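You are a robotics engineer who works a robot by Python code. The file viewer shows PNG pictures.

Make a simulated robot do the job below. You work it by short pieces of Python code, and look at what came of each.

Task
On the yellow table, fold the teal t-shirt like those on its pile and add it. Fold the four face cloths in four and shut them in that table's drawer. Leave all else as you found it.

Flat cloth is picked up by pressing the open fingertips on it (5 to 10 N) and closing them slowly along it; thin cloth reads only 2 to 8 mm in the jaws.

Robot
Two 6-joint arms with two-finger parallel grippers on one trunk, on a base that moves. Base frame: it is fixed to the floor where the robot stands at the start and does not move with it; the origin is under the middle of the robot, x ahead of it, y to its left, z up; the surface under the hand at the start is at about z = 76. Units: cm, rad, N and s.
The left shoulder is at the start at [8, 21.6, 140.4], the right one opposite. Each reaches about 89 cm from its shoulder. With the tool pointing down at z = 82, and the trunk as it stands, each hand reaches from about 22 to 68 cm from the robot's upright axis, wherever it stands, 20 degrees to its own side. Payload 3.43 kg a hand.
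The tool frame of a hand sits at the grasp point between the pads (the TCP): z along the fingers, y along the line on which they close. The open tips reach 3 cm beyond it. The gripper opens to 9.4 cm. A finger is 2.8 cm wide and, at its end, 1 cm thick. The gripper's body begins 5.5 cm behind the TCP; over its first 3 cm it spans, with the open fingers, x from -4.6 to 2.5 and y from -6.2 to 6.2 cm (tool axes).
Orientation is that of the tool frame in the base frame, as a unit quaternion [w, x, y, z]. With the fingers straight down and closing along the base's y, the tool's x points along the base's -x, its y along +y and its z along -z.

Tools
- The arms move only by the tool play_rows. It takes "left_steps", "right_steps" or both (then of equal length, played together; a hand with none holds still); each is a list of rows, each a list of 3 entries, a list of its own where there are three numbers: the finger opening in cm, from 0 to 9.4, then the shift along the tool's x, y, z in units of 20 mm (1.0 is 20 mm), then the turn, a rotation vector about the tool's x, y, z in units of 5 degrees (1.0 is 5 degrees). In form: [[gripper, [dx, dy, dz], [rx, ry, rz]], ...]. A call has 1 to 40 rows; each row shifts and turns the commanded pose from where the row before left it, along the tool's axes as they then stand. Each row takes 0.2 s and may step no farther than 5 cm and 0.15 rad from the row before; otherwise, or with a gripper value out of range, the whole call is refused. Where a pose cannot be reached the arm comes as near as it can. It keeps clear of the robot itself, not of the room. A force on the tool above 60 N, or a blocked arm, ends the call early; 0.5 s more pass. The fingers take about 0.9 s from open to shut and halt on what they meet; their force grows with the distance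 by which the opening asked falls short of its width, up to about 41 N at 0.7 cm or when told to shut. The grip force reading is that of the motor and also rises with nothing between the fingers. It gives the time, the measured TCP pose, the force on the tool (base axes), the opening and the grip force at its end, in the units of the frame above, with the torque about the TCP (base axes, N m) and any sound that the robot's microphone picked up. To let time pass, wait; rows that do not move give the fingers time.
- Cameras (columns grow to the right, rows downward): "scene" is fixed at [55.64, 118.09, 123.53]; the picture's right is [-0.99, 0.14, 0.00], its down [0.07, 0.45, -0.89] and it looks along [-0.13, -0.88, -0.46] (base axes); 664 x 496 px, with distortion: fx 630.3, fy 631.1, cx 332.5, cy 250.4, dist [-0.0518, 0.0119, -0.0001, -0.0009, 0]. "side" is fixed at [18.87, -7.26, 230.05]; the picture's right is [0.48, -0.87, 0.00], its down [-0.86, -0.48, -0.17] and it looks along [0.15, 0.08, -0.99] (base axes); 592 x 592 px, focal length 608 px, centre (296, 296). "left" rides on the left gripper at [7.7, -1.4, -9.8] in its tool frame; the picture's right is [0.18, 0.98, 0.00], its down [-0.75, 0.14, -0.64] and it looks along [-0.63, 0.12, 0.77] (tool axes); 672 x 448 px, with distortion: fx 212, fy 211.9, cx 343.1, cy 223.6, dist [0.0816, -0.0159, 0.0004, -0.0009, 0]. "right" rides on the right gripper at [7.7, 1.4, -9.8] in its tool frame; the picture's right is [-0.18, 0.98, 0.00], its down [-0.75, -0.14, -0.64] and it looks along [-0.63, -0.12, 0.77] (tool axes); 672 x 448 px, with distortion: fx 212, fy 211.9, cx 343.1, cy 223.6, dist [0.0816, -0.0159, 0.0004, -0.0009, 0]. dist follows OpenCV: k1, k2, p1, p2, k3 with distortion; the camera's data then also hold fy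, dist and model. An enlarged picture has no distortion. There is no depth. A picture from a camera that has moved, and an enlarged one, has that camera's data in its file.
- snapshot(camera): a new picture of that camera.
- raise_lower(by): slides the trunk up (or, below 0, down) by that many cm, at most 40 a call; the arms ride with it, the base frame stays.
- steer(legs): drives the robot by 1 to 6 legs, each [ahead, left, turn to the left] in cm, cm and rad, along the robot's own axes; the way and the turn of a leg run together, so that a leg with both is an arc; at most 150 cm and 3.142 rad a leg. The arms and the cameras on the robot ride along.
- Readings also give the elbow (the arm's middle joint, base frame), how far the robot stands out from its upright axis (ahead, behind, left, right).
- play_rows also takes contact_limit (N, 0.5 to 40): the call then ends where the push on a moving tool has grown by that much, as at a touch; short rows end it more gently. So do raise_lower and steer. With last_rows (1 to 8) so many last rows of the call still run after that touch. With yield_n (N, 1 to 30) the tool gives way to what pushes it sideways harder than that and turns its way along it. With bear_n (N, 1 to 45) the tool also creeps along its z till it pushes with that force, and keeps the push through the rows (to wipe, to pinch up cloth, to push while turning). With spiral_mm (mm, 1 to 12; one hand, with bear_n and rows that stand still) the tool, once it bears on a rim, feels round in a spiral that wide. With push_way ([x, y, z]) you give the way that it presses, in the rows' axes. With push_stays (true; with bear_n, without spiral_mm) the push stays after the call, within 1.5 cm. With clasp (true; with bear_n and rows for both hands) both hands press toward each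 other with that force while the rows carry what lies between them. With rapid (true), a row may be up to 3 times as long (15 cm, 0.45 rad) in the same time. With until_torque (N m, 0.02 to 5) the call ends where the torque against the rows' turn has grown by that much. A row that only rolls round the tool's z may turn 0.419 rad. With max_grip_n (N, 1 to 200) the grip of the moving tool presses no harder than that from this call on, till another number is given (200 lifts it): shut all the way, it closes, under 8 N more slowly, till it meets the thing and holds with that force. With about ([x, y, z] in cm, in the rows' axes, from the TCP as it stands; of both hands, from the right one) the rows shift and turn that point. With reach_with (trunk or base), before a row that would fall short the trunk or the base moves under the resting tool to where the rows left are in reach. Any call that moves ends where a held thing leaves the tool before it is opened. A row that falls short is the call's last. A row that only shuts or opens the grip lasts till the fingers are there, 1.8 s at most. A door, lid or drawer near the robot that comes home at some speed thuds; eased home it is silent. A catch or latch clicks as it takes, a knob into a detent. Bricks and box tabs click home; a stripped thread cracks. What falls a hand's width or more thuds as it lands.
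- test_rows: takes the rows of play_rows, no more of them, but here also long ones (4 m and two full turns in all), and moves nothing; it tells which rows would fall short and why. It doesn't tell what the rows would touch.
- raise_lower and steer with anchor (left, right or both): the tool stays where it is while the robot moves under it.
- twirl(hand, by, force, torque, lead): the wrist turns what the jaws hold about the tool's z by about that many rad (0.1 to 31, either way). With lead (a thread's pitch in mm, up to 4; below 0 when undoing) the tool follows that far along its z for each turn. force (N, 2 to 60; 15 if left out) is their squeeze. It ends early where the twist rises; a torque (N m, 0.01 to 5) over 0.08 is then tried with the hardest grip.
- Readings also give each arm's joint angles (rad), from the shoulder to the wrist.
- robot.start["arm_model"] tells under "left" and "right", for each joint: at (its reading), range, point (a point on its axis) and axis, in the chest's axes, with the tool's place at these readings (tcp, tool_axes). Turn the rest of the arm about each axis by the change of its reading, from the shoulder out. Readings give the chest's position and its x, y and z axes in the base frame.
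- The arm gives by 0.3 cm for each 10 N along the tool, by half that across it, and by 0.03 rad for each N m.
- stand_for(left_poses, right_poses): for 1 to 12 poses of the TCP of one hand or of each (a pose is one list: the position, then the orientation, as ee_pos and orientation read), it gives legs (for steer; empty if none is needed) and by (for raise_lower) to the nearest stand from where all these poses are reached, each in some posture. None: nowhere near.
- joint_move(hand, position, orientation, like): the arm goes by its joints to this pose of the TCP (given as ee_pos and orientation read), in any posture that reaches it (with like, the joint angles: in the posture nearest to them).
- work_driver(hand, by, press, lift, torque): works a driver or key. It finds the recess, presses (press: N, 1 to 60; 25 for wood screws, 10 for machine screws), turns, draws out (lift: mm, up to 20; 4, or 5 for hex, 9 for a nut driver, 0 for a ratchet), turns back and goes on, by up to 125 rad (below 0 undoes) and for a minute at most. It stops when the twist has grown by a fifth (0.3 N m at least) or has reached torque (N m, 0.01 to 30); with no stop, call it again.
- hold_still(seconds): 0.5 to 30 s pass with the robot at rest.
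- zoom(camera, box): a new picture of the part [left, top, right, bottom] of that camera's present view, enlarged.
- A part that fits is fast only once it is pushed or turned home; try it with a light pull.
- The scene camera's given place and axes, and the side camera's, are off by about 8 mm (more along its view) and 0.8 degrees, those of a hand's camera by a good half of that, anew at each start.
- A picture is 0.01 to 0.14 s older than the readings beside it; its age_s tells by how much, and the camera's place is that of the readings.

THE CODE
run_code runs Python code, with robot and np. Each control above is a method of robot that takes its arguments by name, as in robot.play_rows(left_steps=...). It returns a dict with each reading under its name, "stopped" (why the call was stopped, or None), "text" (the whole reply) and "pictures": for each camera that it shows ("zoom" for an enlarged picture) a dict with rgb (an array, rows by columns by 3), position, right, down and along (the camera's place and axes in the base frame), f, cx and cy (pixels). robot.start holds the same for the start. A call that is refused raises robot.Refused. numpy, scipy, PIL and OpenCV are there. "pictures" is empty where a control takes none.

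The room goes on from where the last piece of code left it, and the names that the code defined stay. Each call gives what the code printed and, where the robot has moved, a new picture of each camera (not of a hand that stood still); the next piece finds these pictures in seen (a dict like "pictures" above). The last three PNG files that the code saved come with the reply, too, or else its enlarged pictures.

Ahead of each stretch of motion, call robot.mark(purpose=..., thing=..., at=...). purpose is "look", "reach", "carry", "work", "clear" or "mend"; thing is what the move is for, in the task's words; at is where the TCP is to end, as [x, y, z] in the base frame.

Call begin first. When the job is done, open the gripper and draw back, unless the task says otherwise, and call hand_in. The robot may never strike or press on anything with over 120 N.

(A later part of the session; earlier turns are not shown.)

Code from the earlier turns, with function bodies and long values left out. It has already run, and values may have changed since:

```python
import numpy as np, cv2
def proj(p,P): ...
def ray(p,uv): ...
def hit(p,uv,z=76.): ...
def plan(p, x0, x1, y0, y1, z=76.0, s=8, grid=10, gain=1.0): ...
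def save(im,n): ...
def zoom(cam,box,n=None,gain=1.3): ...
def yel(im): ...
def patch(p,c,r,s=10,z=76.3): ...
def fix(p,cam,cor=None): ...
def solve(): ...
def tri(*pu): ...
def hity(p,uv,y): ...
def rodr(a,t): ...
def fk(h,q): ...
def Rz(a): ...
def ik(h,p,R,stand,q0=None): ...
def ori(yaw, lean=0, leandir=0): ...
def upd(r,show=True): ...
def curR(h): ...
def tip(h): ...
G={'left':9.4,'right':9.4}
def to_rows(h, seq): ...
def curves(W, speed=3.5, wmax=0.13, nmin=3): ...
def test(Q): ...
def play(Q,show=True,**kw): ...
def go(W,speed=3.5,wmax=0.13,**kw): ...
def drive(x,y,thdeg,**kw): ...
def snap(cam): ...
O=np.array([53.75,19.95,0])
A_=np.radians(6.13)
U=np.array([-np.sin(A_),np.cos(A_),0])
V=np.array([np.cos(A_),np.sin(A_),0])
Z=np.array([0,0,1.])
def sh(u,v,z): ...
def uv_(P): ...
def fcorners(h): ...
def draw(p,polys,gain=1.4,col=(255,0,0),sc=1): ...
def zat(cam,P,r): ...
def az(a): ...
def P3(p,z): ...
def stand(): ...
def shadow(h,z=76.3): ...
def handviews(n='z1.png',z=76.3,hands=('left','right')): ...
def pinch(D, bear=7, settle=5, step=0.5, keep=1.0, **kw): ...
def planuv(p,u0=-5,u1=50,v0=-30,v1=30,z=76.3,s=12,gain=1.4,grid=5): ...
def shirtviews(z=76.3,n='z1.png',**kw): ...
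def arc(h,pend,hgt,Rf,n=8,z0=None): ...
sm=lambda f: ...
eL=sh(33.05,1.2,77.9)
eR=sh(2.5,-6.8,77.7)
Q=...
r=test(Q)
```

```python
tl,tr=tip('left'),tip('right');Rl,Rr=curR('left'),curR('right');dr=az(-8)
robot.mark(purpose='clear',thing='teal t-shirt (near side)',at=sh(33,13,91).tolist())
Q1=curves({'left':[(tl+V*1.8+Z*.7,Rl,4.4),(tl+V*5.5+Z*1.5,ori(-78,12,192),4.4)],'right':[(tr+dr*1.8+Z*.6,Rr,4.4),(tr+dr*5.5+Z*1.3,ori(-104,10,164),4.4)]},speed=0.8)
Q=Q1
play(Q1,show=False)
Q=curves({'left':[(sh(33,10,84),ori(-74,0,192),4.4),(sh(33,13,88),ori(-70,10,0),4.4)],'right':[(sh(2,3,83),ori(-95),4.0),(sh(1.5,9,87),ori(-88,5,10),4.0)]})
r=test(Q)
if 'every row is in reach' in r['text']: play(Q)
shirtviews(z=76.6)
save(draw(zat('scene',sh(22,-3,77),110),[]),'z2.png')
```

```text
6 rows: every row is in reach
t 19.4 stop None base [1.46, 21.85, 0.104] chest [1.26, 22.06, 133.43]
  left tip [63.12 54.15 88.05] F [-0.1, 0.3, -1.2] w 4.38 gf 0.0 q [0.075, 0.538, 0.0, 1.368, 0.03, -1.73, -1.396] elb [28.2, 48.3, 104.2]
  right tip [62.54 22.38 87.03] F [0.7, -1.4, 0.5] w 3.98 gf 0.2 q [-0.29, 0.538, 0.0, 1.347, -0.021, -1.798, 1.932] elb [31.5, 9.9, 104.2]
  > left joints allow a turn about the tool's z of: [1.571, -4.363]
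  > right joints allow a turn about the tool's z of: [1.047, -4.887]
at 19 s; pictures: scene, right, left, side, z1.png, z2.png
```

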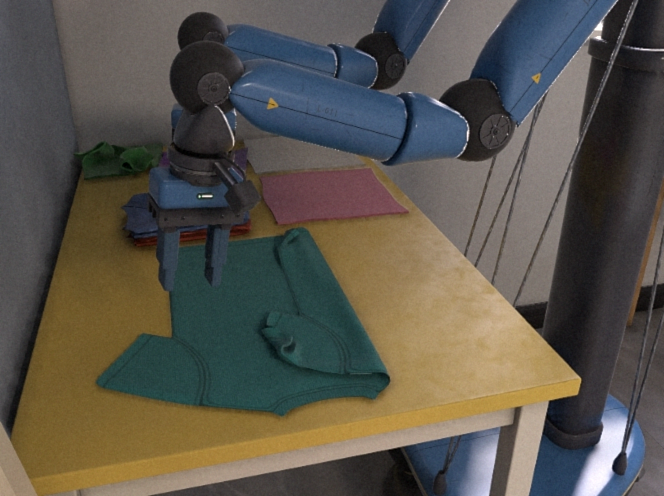

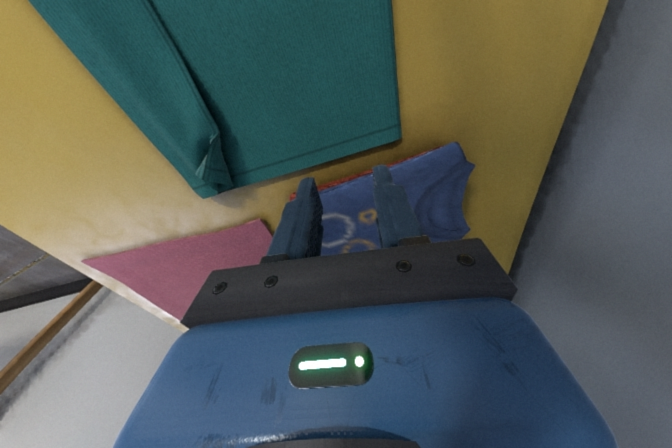

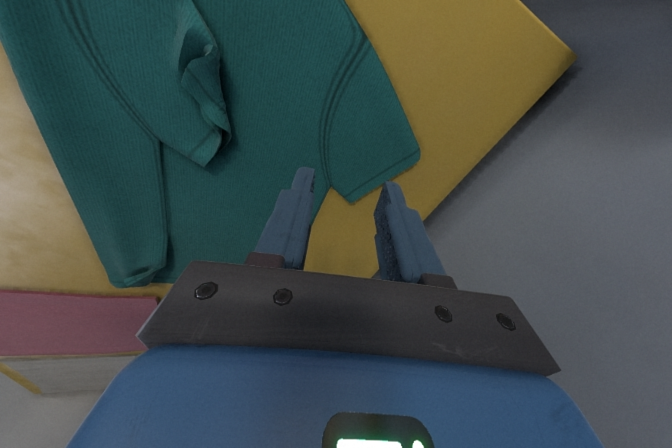

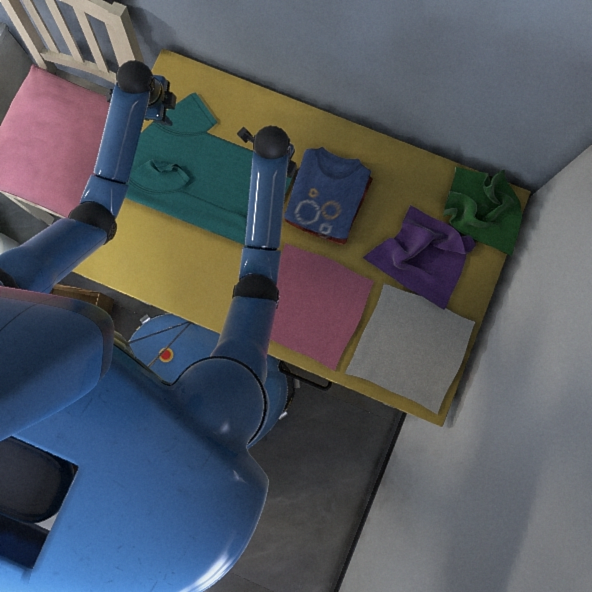

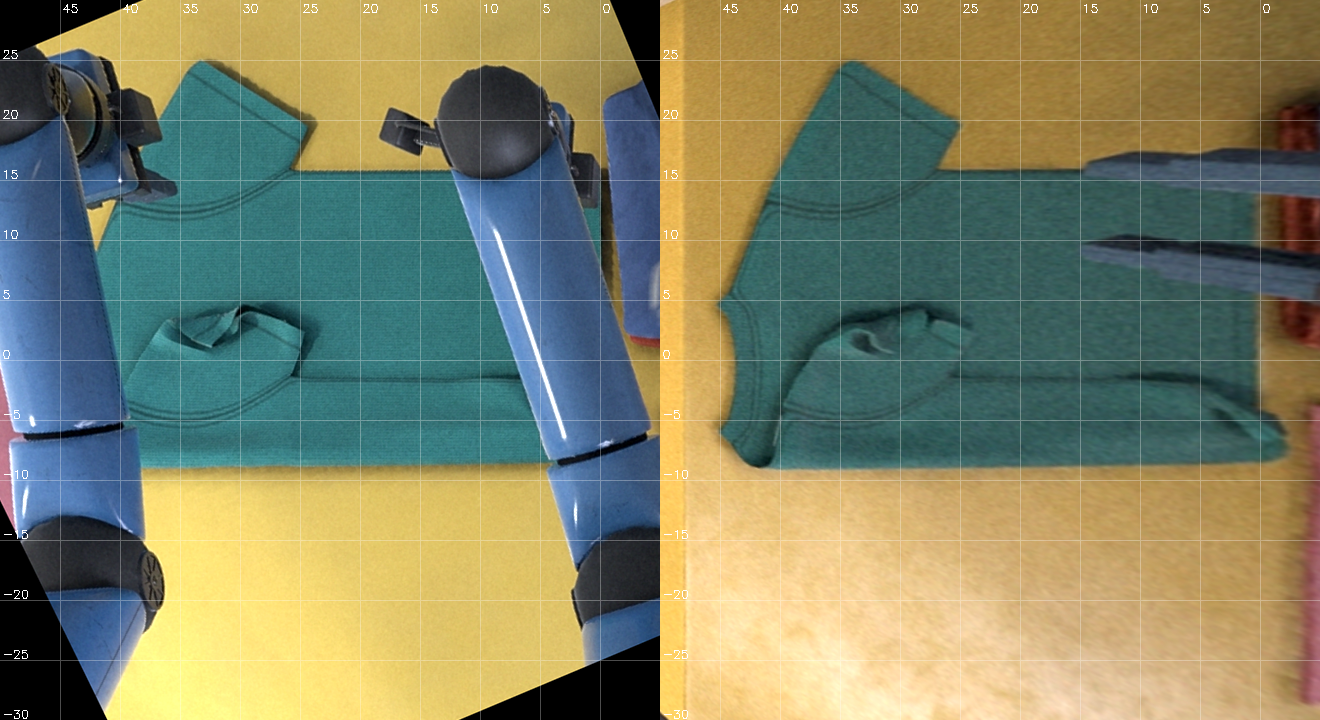

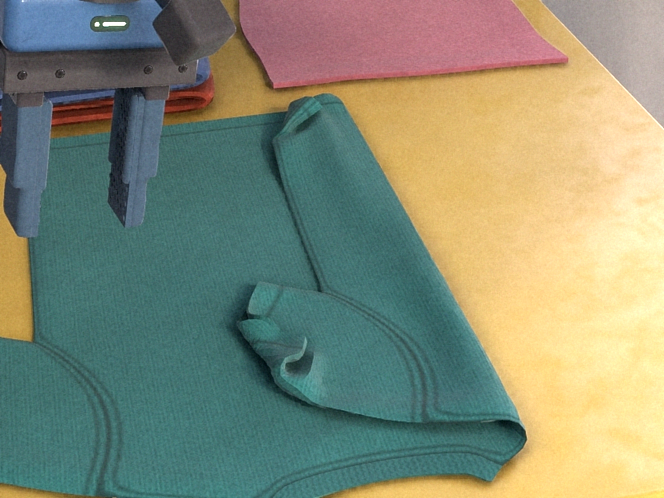

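```python
a=draw(zat('scene',sh(31,2,77),35),[],gain=1.8);b=draw(zat('scene',sh(3,-5,77),30),[],gain=1.8)
save(np.hstack([a,b]),'z1.png')
def hz(h,P,r=60):
    p=snap(h);u,v=proj(p,P);u=np.clip(u,1.5*r,672-1.5*r);v=np.clip(v,r,448-r)
    return fix(robot.zoom(camera=h,box=[int(u-1.5*r),int(v-r),int(u+1.5*r),int(v+r)])['pictures']['zoom'],h)
save(np.hstack([draw(hz('left',sh(31,2,77),80),[],gain=2),draw(hz('right',sh(3,-5,77),50),[],gain=2)]),'z2.png')
save(draw(zat('side',sh(31,2,77),40),[],gain=1.6),'z3.png')
```

```text
at 19 s; pictures: z1.png, z2.png, z3.png
```

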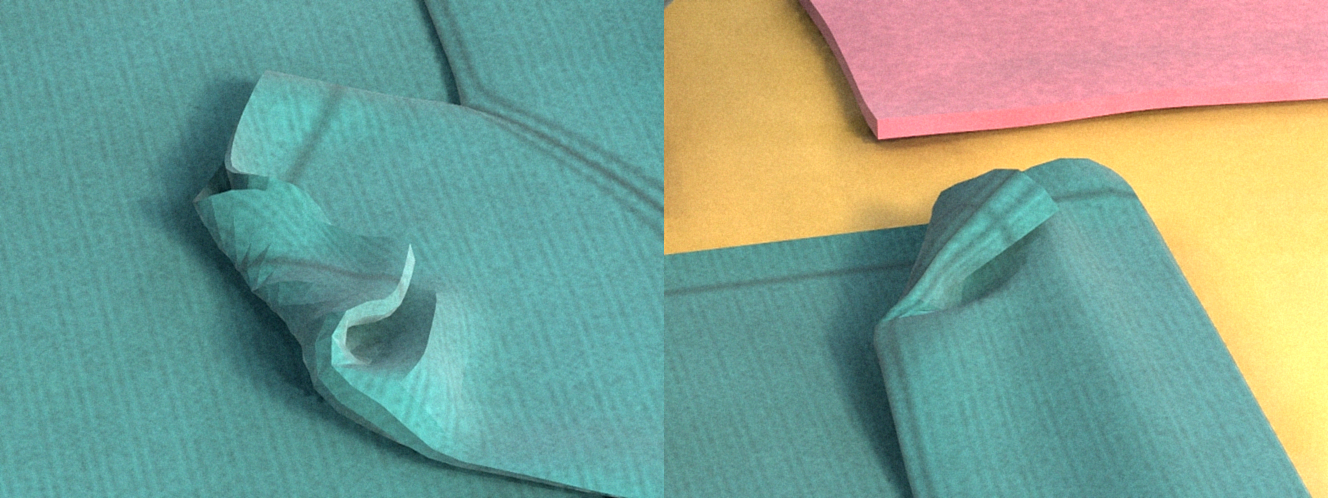

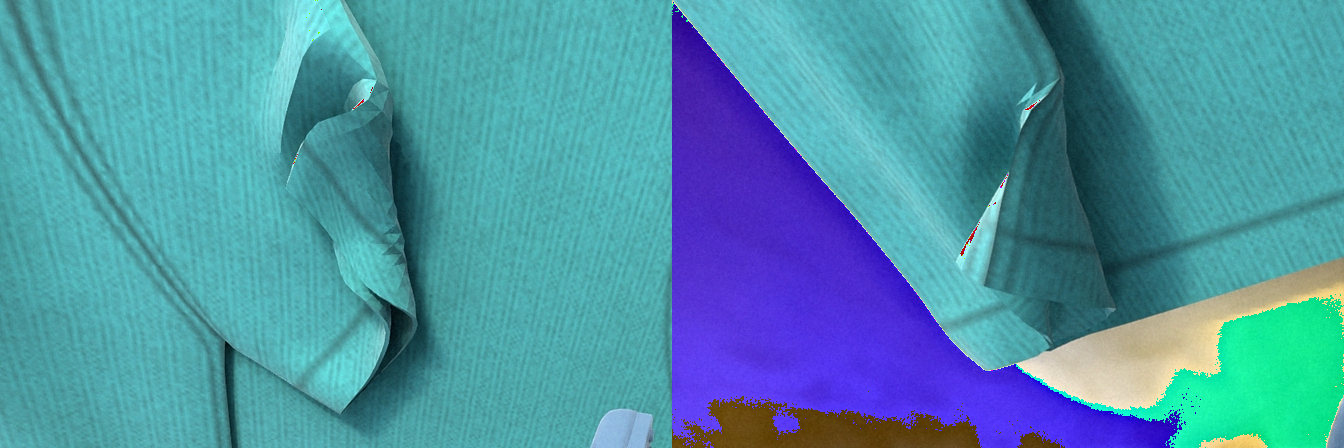

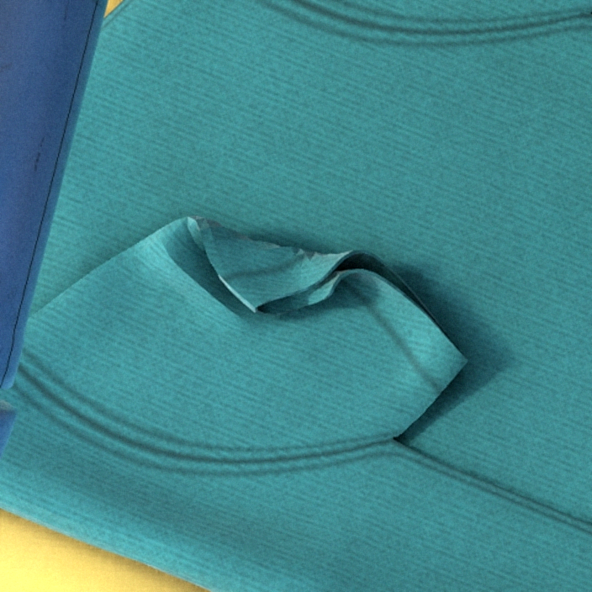

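```python
def draw(p,polys,gain=1.4,col=(255,0,0),sc=1):
    im=np.clip(p['rgb']*float(gain),0,255).astype(np.uint8).copy()
    if sc!=1: im=cv2.resize(im,None,fx=sc,fy=sc,interpolation=cv2.INTER_CUBIC)
    for q in polys:
        uv=proj(p,np.array(q))
        if np.isfinite(uv).all(): cv2.polylines(im,[np.round(((uv+.5)*sc-.5)*16).astype(np.int32)],True,col,1,cv2.LINE_AA,4)
    return im
a=zat('scene',sh(31,2,77),35);b=zat('scene',sh(3,-5,77),30);c=zat('side',sh(31,2,77),40);d=hz('right',sh(3,-5,77),50)
for n,pu in [('tip',[(a,(411,245)),(c,(257,312))]),('cuffc',[(a,(265,72)),(c,(467,360))]),('arm',[(a,(462,105)),(c,(397,437))]),('bend',[(a,(200,203)),(c,(352,252))]),('hemtip',[(b,(394,208)),(d,(288,260))]),('hembend',[(b,(214,320)),(d,(388,80))])]:
    X,e=tri(*pu);print(n,uv_(X).round(1),X[2].round(1),np.round(e,2))
```

```text
tip [31.9  0.8] 77.6 [0.03 0.03]
cuffc [24.5  2.3] 77.0 [0.01 0.01]
arm [25.8 -1.3] 76.5 [0.13 0.13]
bend [29.7  4.2] 77.6 [0.08 0.08]
hemtip [ 2.7 -6.2] 77.6 [0.18 0.18]
hembend [ 5.6 -1.9] 77.1 [0.2 0.2]
at 19 s; pictures: 061_zoom.png, 062_zoom.png, 064_zoom.png
```

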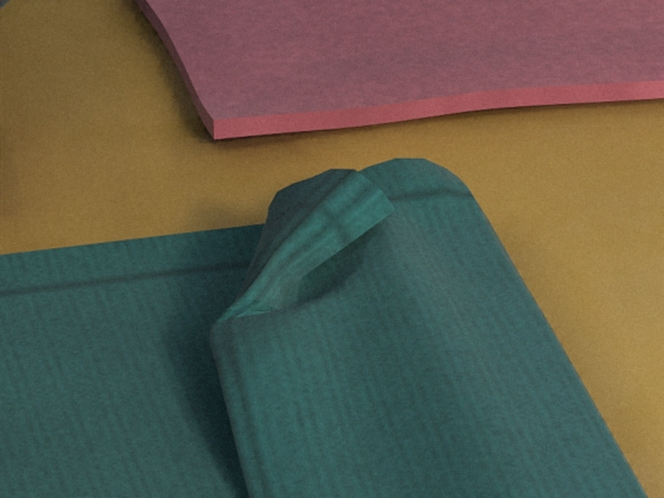

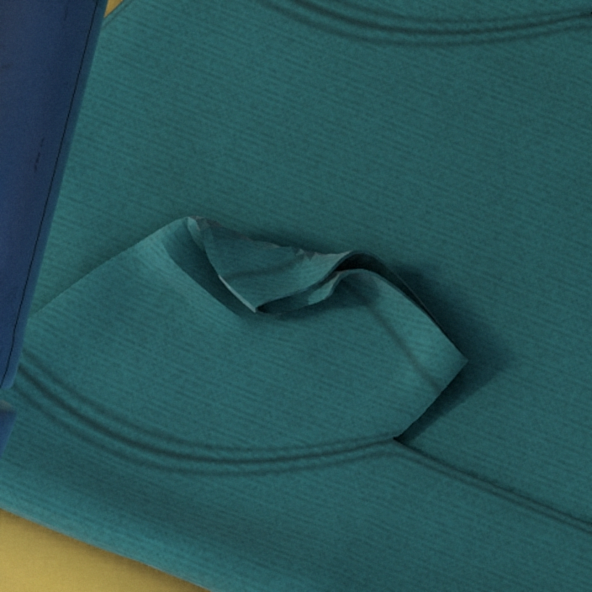

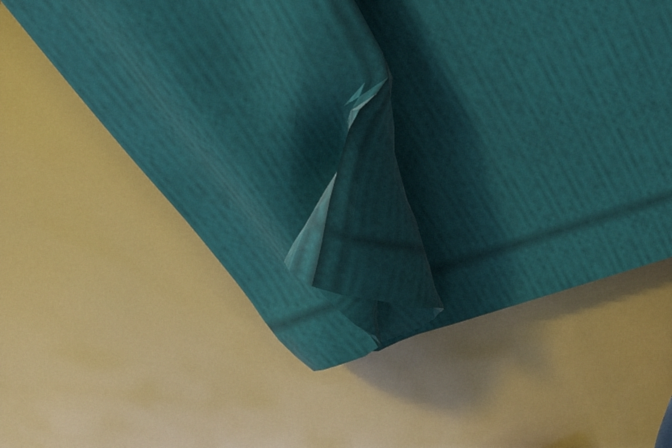

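```python
robot.mark(purpose='work',thing='teal t-shirt (stroke the curled corners flat)',at=sh(32.5,11,80).tolist())
Ra=ori(-84)
Q=curves({'left':[(sh(32.2,3.4,81),Ra,5.6),(sh(32.2,2.8,77.0),Ra,5.6)],'right':[(sh(2.5,-3.7,81),Ra,5.0),(sh(2.5,-4.3,77.25),Ra,5.0)]},speed=3)
r=test(Q);assert 'every row is in reach' in r['text']
play(Q)
handviews('z2.png',z=None)
Q=curves({'left':[(sh(32.6,10.6,76.95),Ra,5.6)],'right':[(sh(2.0,2.2,77.0),Ra,5.0)]},speed=1.0)
r=test(Q);assert 'every row is in reach' in r['text']
play(Q)
shirtviews(z=76.6)
save(draw(zat('scene',sh(22,-3,77),110),[]),'z3.png')
```

```text
9 rows: every row is in reach
t 21.6 stop None base [1.46, 21.85, 0.104] chest [1.27, 22.07, 133.43]
  left tip [53.09 52.25 76.92] F [-1.4, -0.1, 1.5] w 5.59 gf 0.0 q [0.061, 0.319, 0.0, 1.375, 0.0, -1.695, -1.637] elb [21.6, 46.9, 100.2]
  right tip [49.17 21.9  77.22] F [1.1, 0.7, 1.5] w 4.97 gf 0.0 q [-0.389, 0.201, 0.0, 1.552, 0.0, -1.749, 1.963] elb [21.1, 6.6, 98.7]
  > left joints allow a turn about the tool's z of: [1.222, -4.538]
  > right joints allow a turn about the tool's z of: [1.047, -4.887]
10 rows: every row is in reach
t 24.1 stop None base [1.46, 21.85, 0.104] chest [1.26, 22.06, 133.43]
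  left tip [60.74 53.47 77.  ] F [-2.3, 0.2, -1.2] w 5.59 gf 0.1 q [0.059, 0.581, 0.0, 0.958, 0.0, -1.539, -1.635] elb [29.5, 48.2, 105.2]
  right tip [55.75 22.23 76.99] F [1.3, 0.1, 1.2] w 4.97 gf 0.1 q [-0.33, 0.38, 0.0, 1.286, 0.002, -1.667, 1.904] elb [26.8, 8.6, 101.2]
  > left joints allow a turn about the tool's z of: [1.222, -4.538]
  > right joints allow a turn about the tool's z of: [1.047, -4.887]
at 24 s; pictures: scene, right, left, side, z2.png, z1.png, z3.png
```

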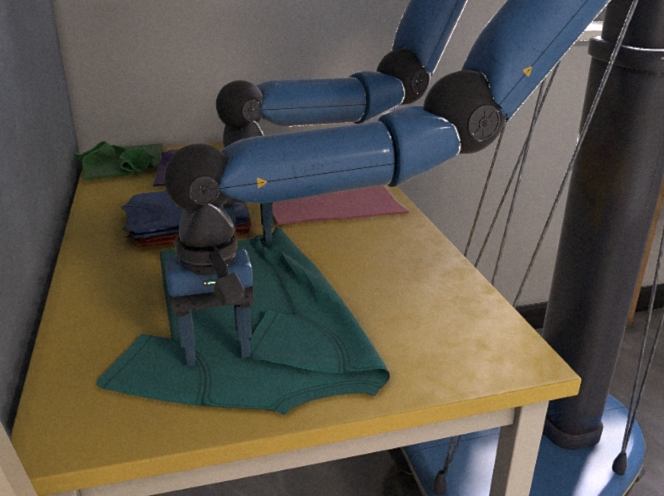

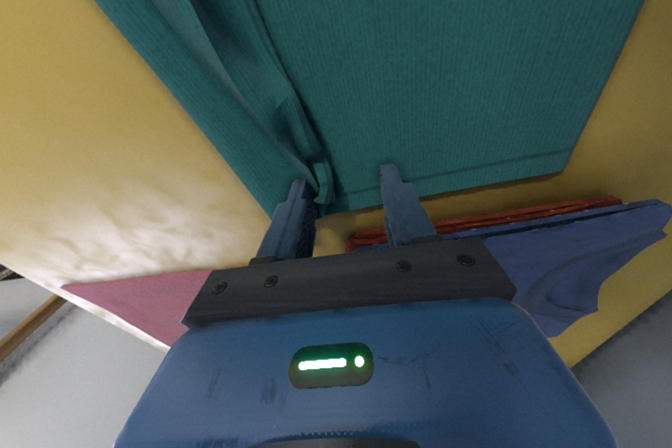

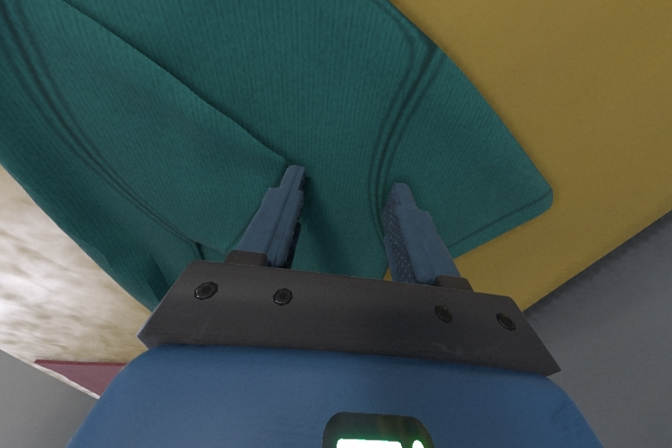

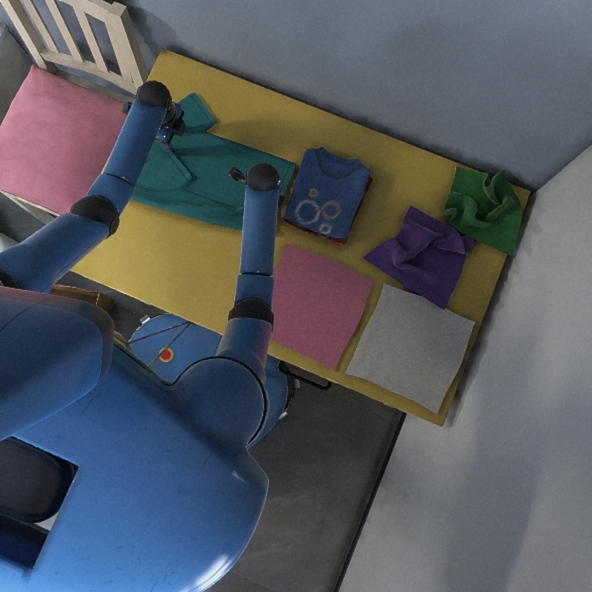

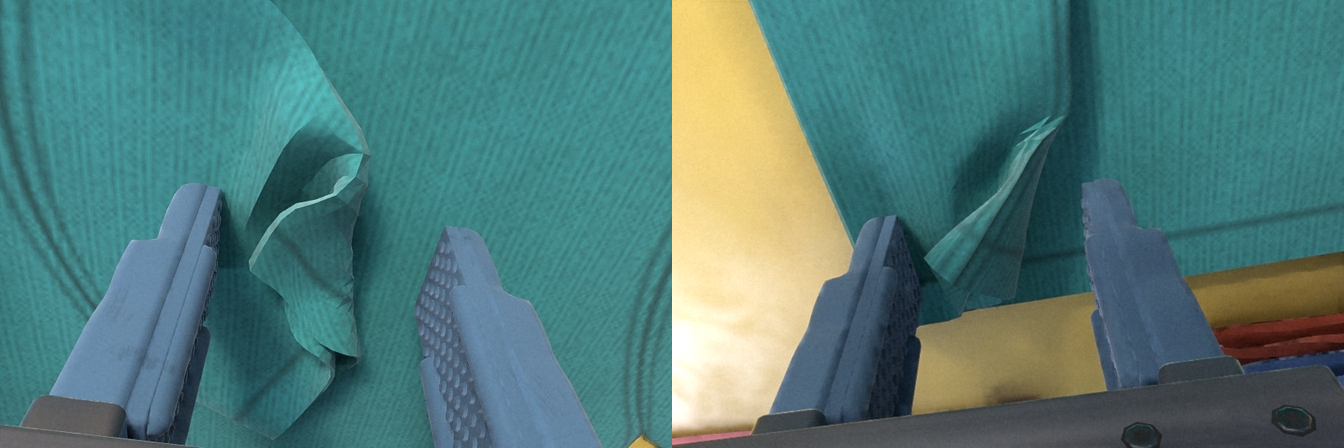

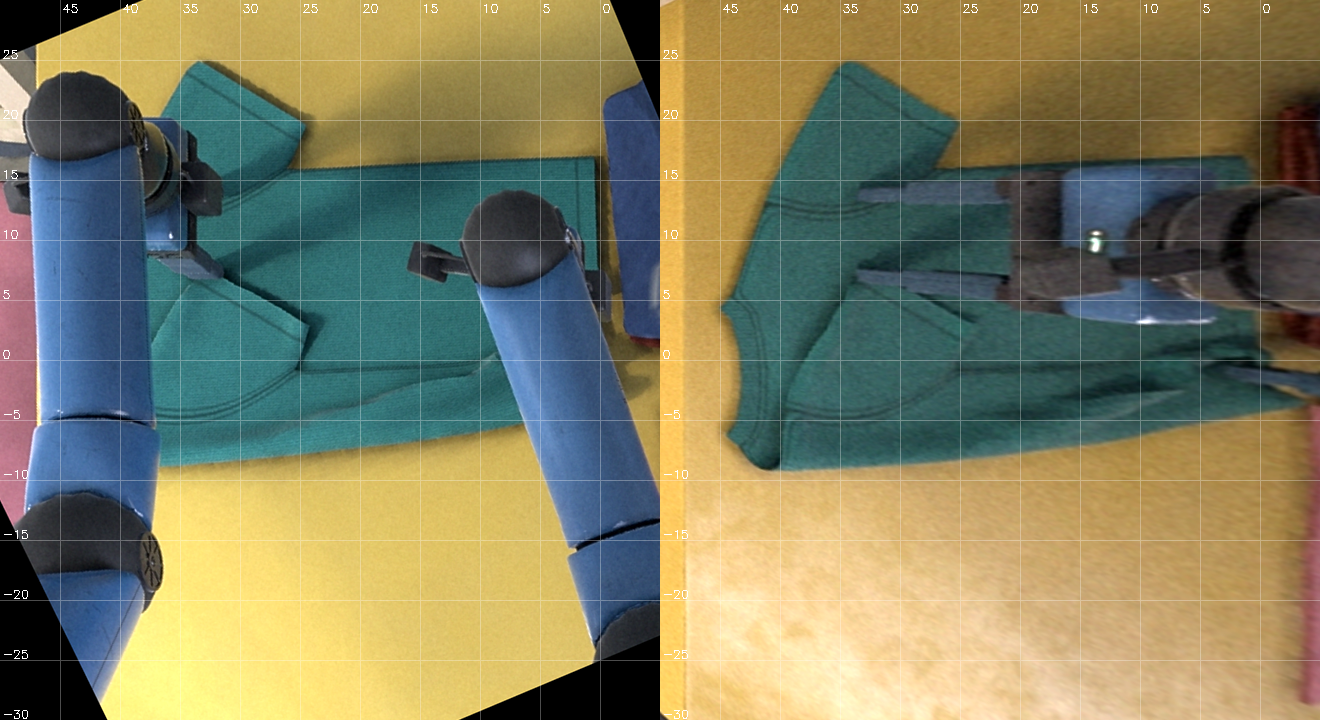

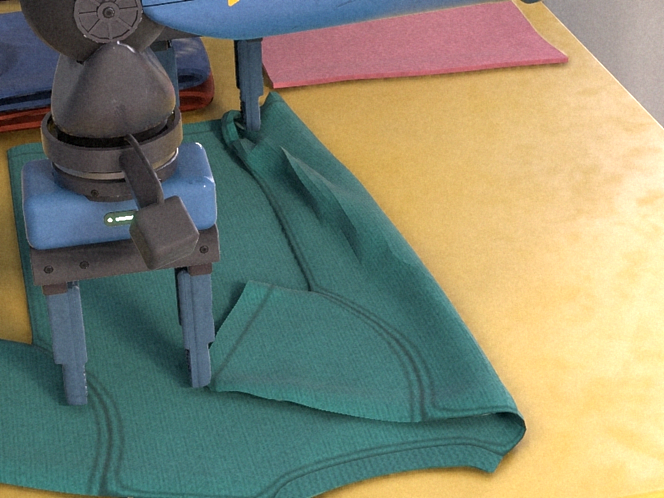

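```python
save(np.hstack([draw(zat('scene',sh(7,-2,77),42),[],gain=1.8),draw(hz('right',sh(5,0,77),90),[],gain=1.8)[:, :664].repeat(1,0)[np.minimum(np.arange(498),447)]]),'z1.png')
save(planuv(snap('right'),-6,30,-15,20,z=76.8,s=20,gain=1.8),'z2.png')
```

```text
at 24 s; pictures: z1.png, z2.png
```

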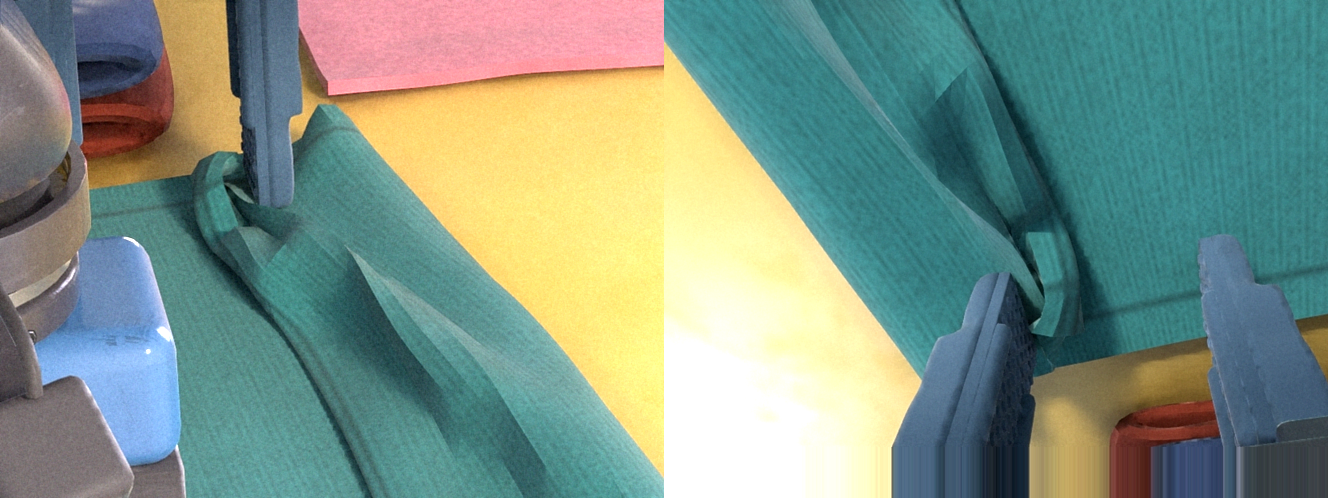

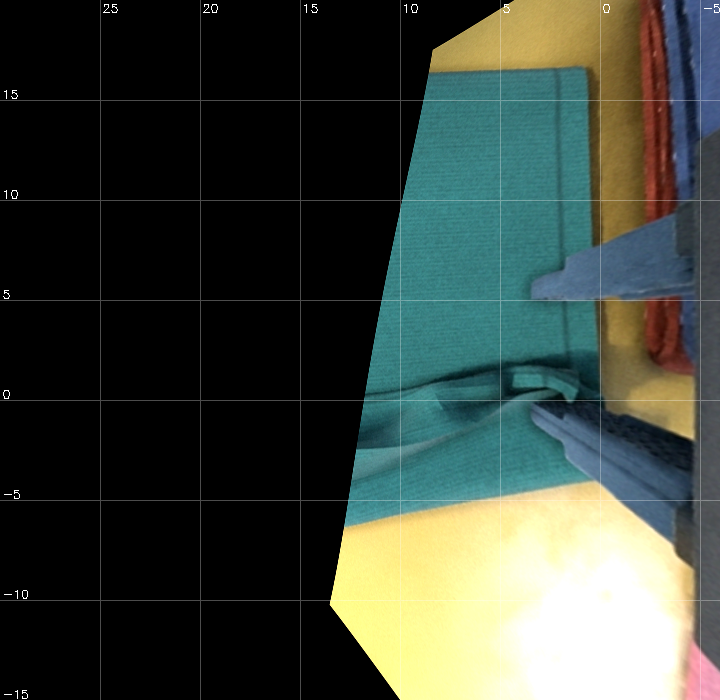

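```python
robot.mark(purpose='mend',thing='teal t-shirt (roll the hem fold back out)',at=sh(2.3,-2.8,79.9).tolist())
Q=curves({'right':[(sh(2.3,-2.8,76.85),Ra,9.0)]},speed=0.7)
play(Q)
save(draw(zat('scene',sh(14,-2,77),75),[],gain=1.8),'z1.png')
save(planuv(snap('right'),-6,30,-15,20,z=76.8,s=20,gain=1.8),'z2.png')
shirtviews(z=76.6,n='z3.png')
```

```text
t 26.5 stop None base [1.46, 21.85, 0.104] chest [1.26, 22.05, 133.43]
  left tip [60.77 53.48 76.97] F [-2.1, 0.1, -1.1] w 5.59 gf 0.1 q [0.059, 0.583, 0.0, 0.956, 0.0, -1.538, -1.635] elb [29.6, 48.2, 105.2]
  right tip [50.69 21.92 76.8 ] F [0.8, 0.3, 1.5] w 8.98 gf 0.1 q [-0.374, 0.244, 0.0, 1.478, -0.002, -1.728, 1.948] elb [22.5, 7.2, 99.2]
  > right joints allow a turn about the tool's z of: [1.047, -4.887]
at 26 s; pictures: scene, right, side, z1.png, z2.png, z3.png
```

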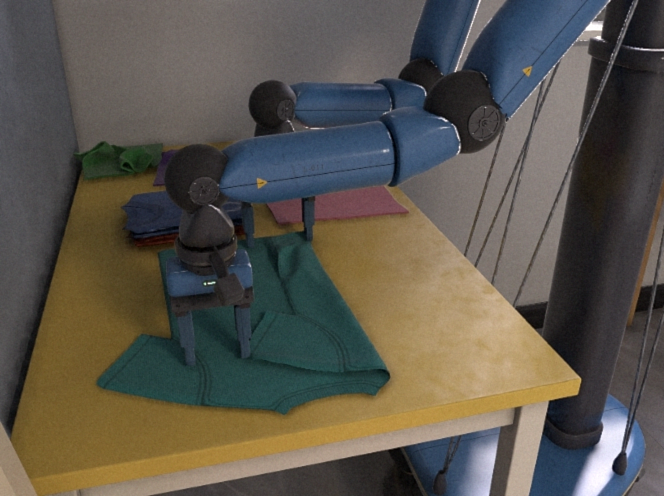

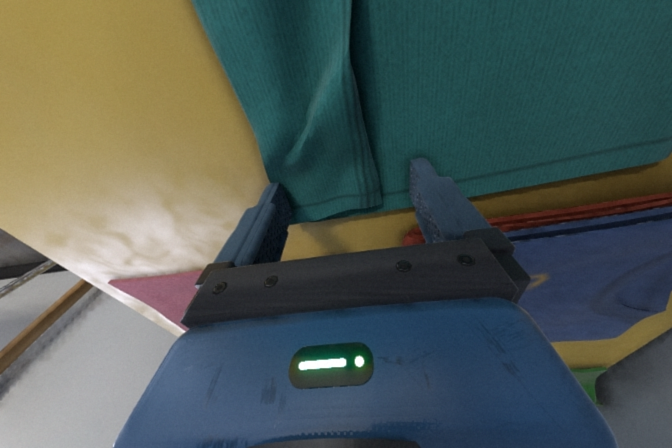

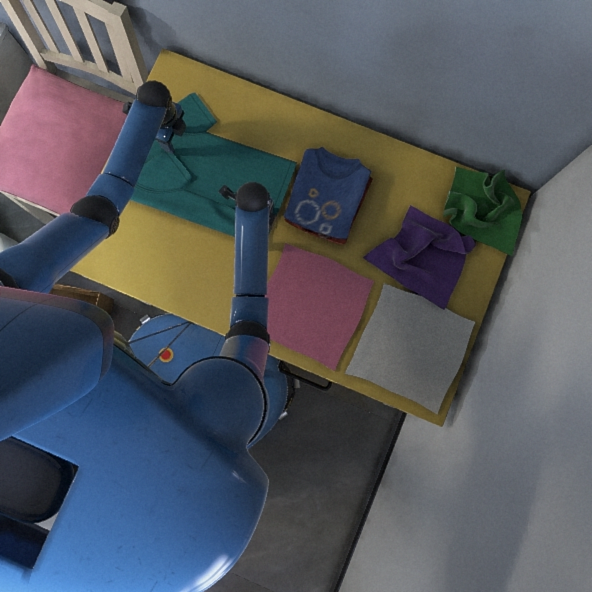

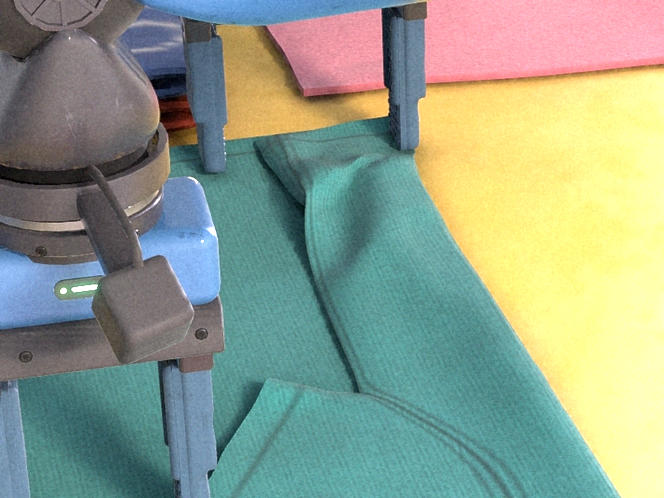

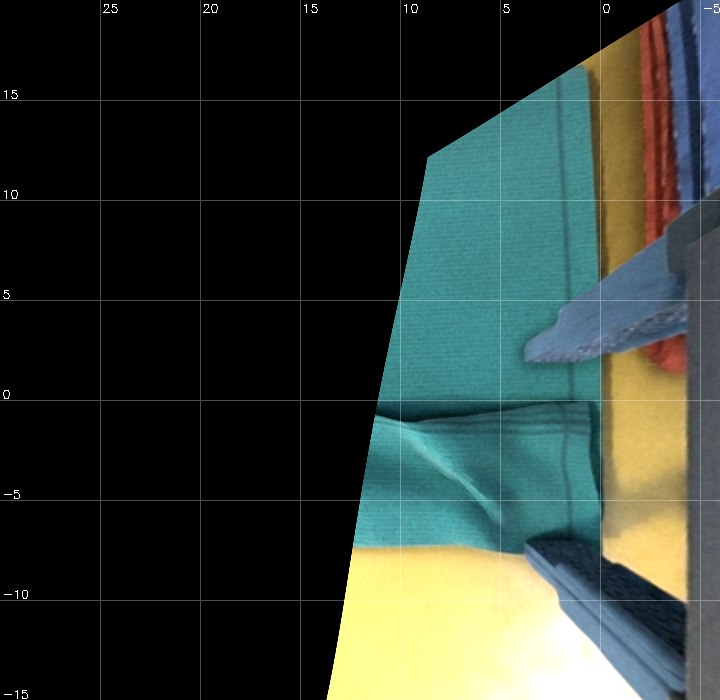

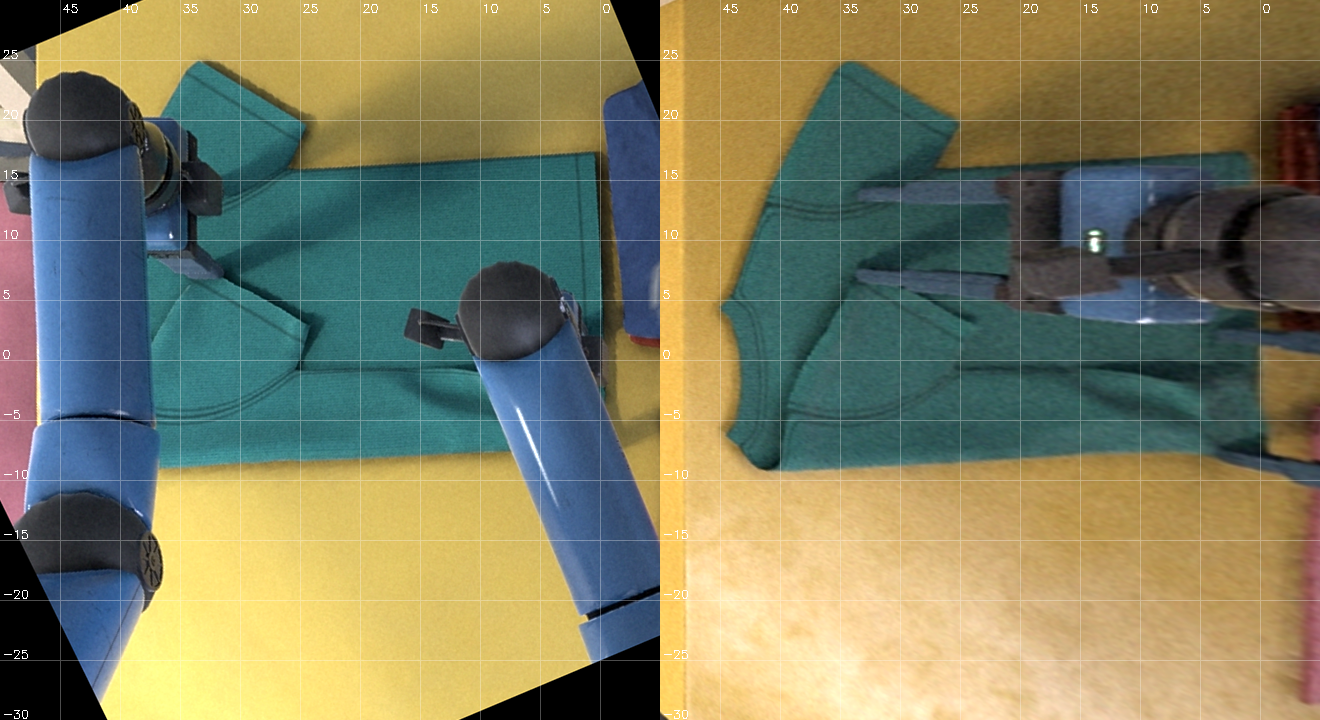

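```python
def ok(Q):
    r=test(Q);assert 'every row is in reach' in r['text'];return Q
gL=sh(33.3,22.0,0);gR=sh(1.8,14.4,0)
robot.mark(purpose='reach',thing='teal t-shirt (far sleeve and hem corner)',at=P3(gL,79.3).tolist())
Q=curves({'left':[(sh(32.8,12.5,79.5),ori(-84,3,6),5.6),(sh(33.2,17.5,79.8),ori(-82,6,6),3.8)],'right':[(sh(2.3,-2.0,80.5),ori(-86),9.0),(P3(gR,80)-V*0.8,ori(-103,3,6),3.8)]})
play(ok(Q),show=False)
r=upd(robot.raise_lower(by=-18.5,anchor='both'))
Q=curves({'left':[(P3(gL,78.0),ori(-80),3.8)],'right':[(P3(gR,78.0),ori(-104),3.8)]},speed=2.5)
play(ok(Q));handviews()
```

```text
8 rows: every row is in reach
t 31.8 stop None base [1.46, 21.85, 0.104] chest [1.26, 22.05, 115.01]
  left tip [67.64 54.83 79.85] F [-0.9, 0.5, -0.9] w 3.78 gf 0.1 q [0.066, 0.82, 0.0, 1.19, 0.012, -1.913, -1.607] elb [35.5, 49.4, 93.0]
  right tip [67.12 23.25 80.09] F [0.5, -0.5, 0.4] w 3.76 gf 0.1 q [-0.271, 0.798, 0.0, 1.248, -0.017, -1.993, 2.168] elb [38.0, 12.0, 92.4]
4 rows: every row is in reach
t 33.3 stop None base [1.46, 21.85, 0.104] chest [1.27, 22.07, 115.01]
  left tip [72.03 55.46 77.93] F [-2.3, -0.3, -0.4] w 3.78 gf 0.1 q [0.059, 1.105, 0.0, 0.564, -0.002, -1.665, -1.557] elb [40.4, 50.0, 102.1]
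  right tip [67.82 23.27 77.89] F [0.6, -0.1, 1.3] w 3.76 gf 0.1 q [-0.26, 0.834, 0.0, 1.105, 0.003, -1.937, 2.187] elb [38.9, 12.0, 93.4]
  > left joints allow a turn about the tool's z of: [1.396, -4.538]
  > right joints allow a turn about the tool's z of: [0.698, -5.061]
at 33 s; pictures: scene, right, left, side, z1.png
```

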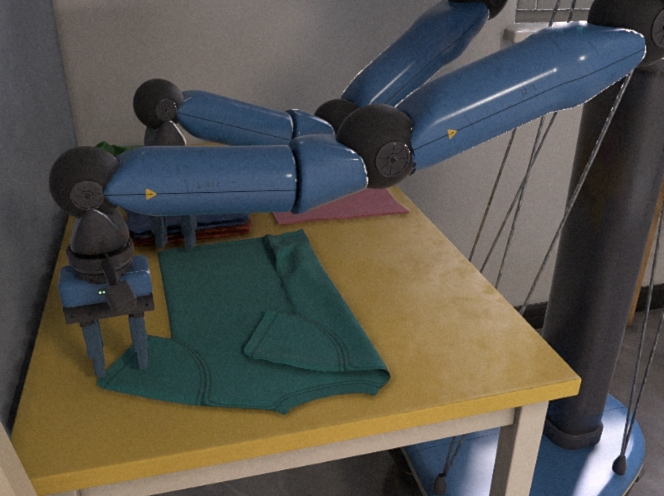

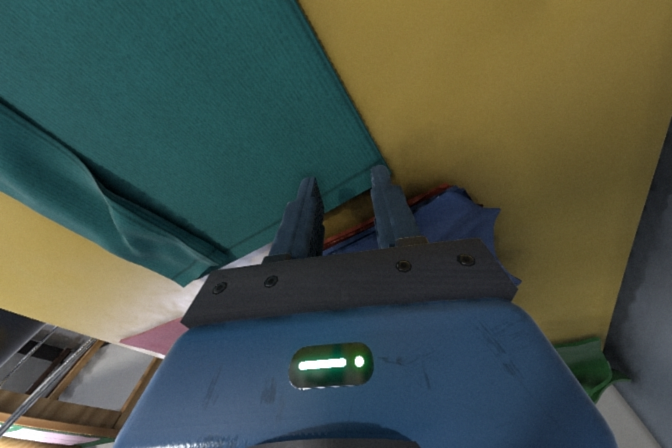

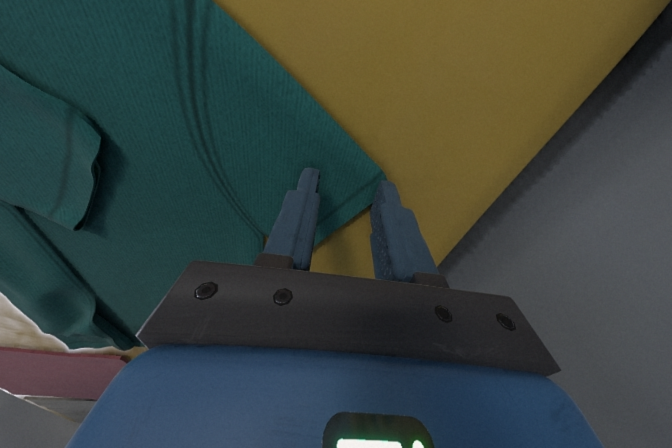

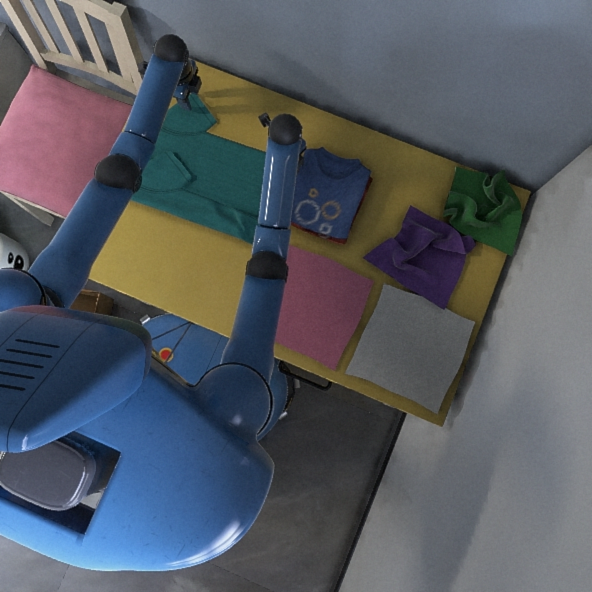

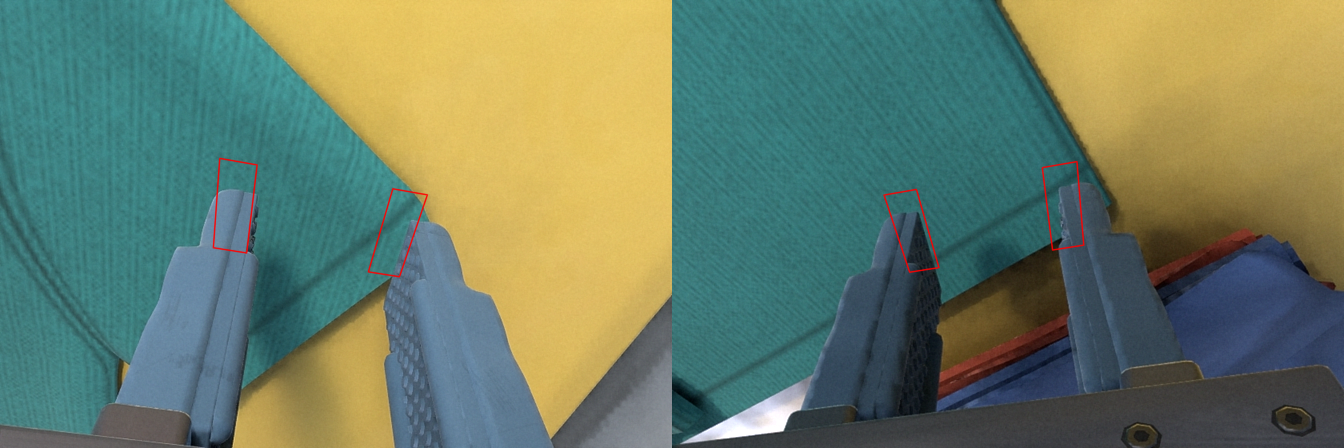

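```python
def pinch(D,bear=7,settle=4,step=0.5,keep=1.0,endw=0.5,**kw):
    n=int(max(np.ceil((G[h]-1.3)/step) for h in D));steps={}
    for h,d in D.items():
        R=curR(h);g0=G[h];gs=[g0]*settle+list(np.linspace(g0,1.3,n+1)[1:])+[0.,0.,0.]
        ge=np.maximum(gs,endw);dl=np.r_[0,-np.diff(ge)];dl=0.5*dl+0.5*np.r_[dl[1:],0]
        steps[h+'_steps']=[[float(g),(R.T@(np.array(d)*keep*x/2)/2).tolist(),[0,0,0]] for g,x in zip(gs,dl)]
    r=upd(robot.play_rows(bear_n=bear,**steps,**kw))
    for h in D: G[h]=0.
    return r
gL=gL+V*0.3+U*0.2;gR=gR+az(-14)*0.4
go({'left':[(P3(gL,76.5),ori(-80),3.8)],'right':[(P3(gR,76.5),ori(-104),3.8)]},speed=1.5,show=False)
robot.mark(purpose='work',thing='teal t-shirt (pinch up far sleeve and hem corner)',at=P3(gL-V*1.7,79.2).tolist())
r=pinch({'left':az(190),'right':az(166)})
handviews(z=None);shirtviews(z=76.5,n='z2.png');print(uv_(tip('left')),uv_(tip('right')))
```

```text
t 36.9 stop None base [1.47, 21.85, 0.104] chest [1.16, 22.02, 115.01]
  left tip [70.79 55.39 76.24] F [2.3, 0.8, 6.6] w 0.44 gf 10.1 q [0.063, 1.012, 0.0, 0.696, 0.0, -1.698, -1.567] elb [39.1, 49.9, 99.0]
  right tip [66.72 23.48 76.27] F [3.1, -1.0, 6.6] w 0.46 gf 10.8 q [-0.271, 0.791, 0.0, 1.134, 0.0, -1.923, 2.192] elb [37.9, 12.0, 92.2]
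  > left joints allow a turn about the tool's z of: [1.396, -4.538]
  > right joints allow a turn about the tool's z of: [0.698, -5.061]
[33.41555845 20.72443364] [ 2.12799502 13.2778797 ]
at 37 s; pictures: scene, right, left, side, z1.png, z2.png
```

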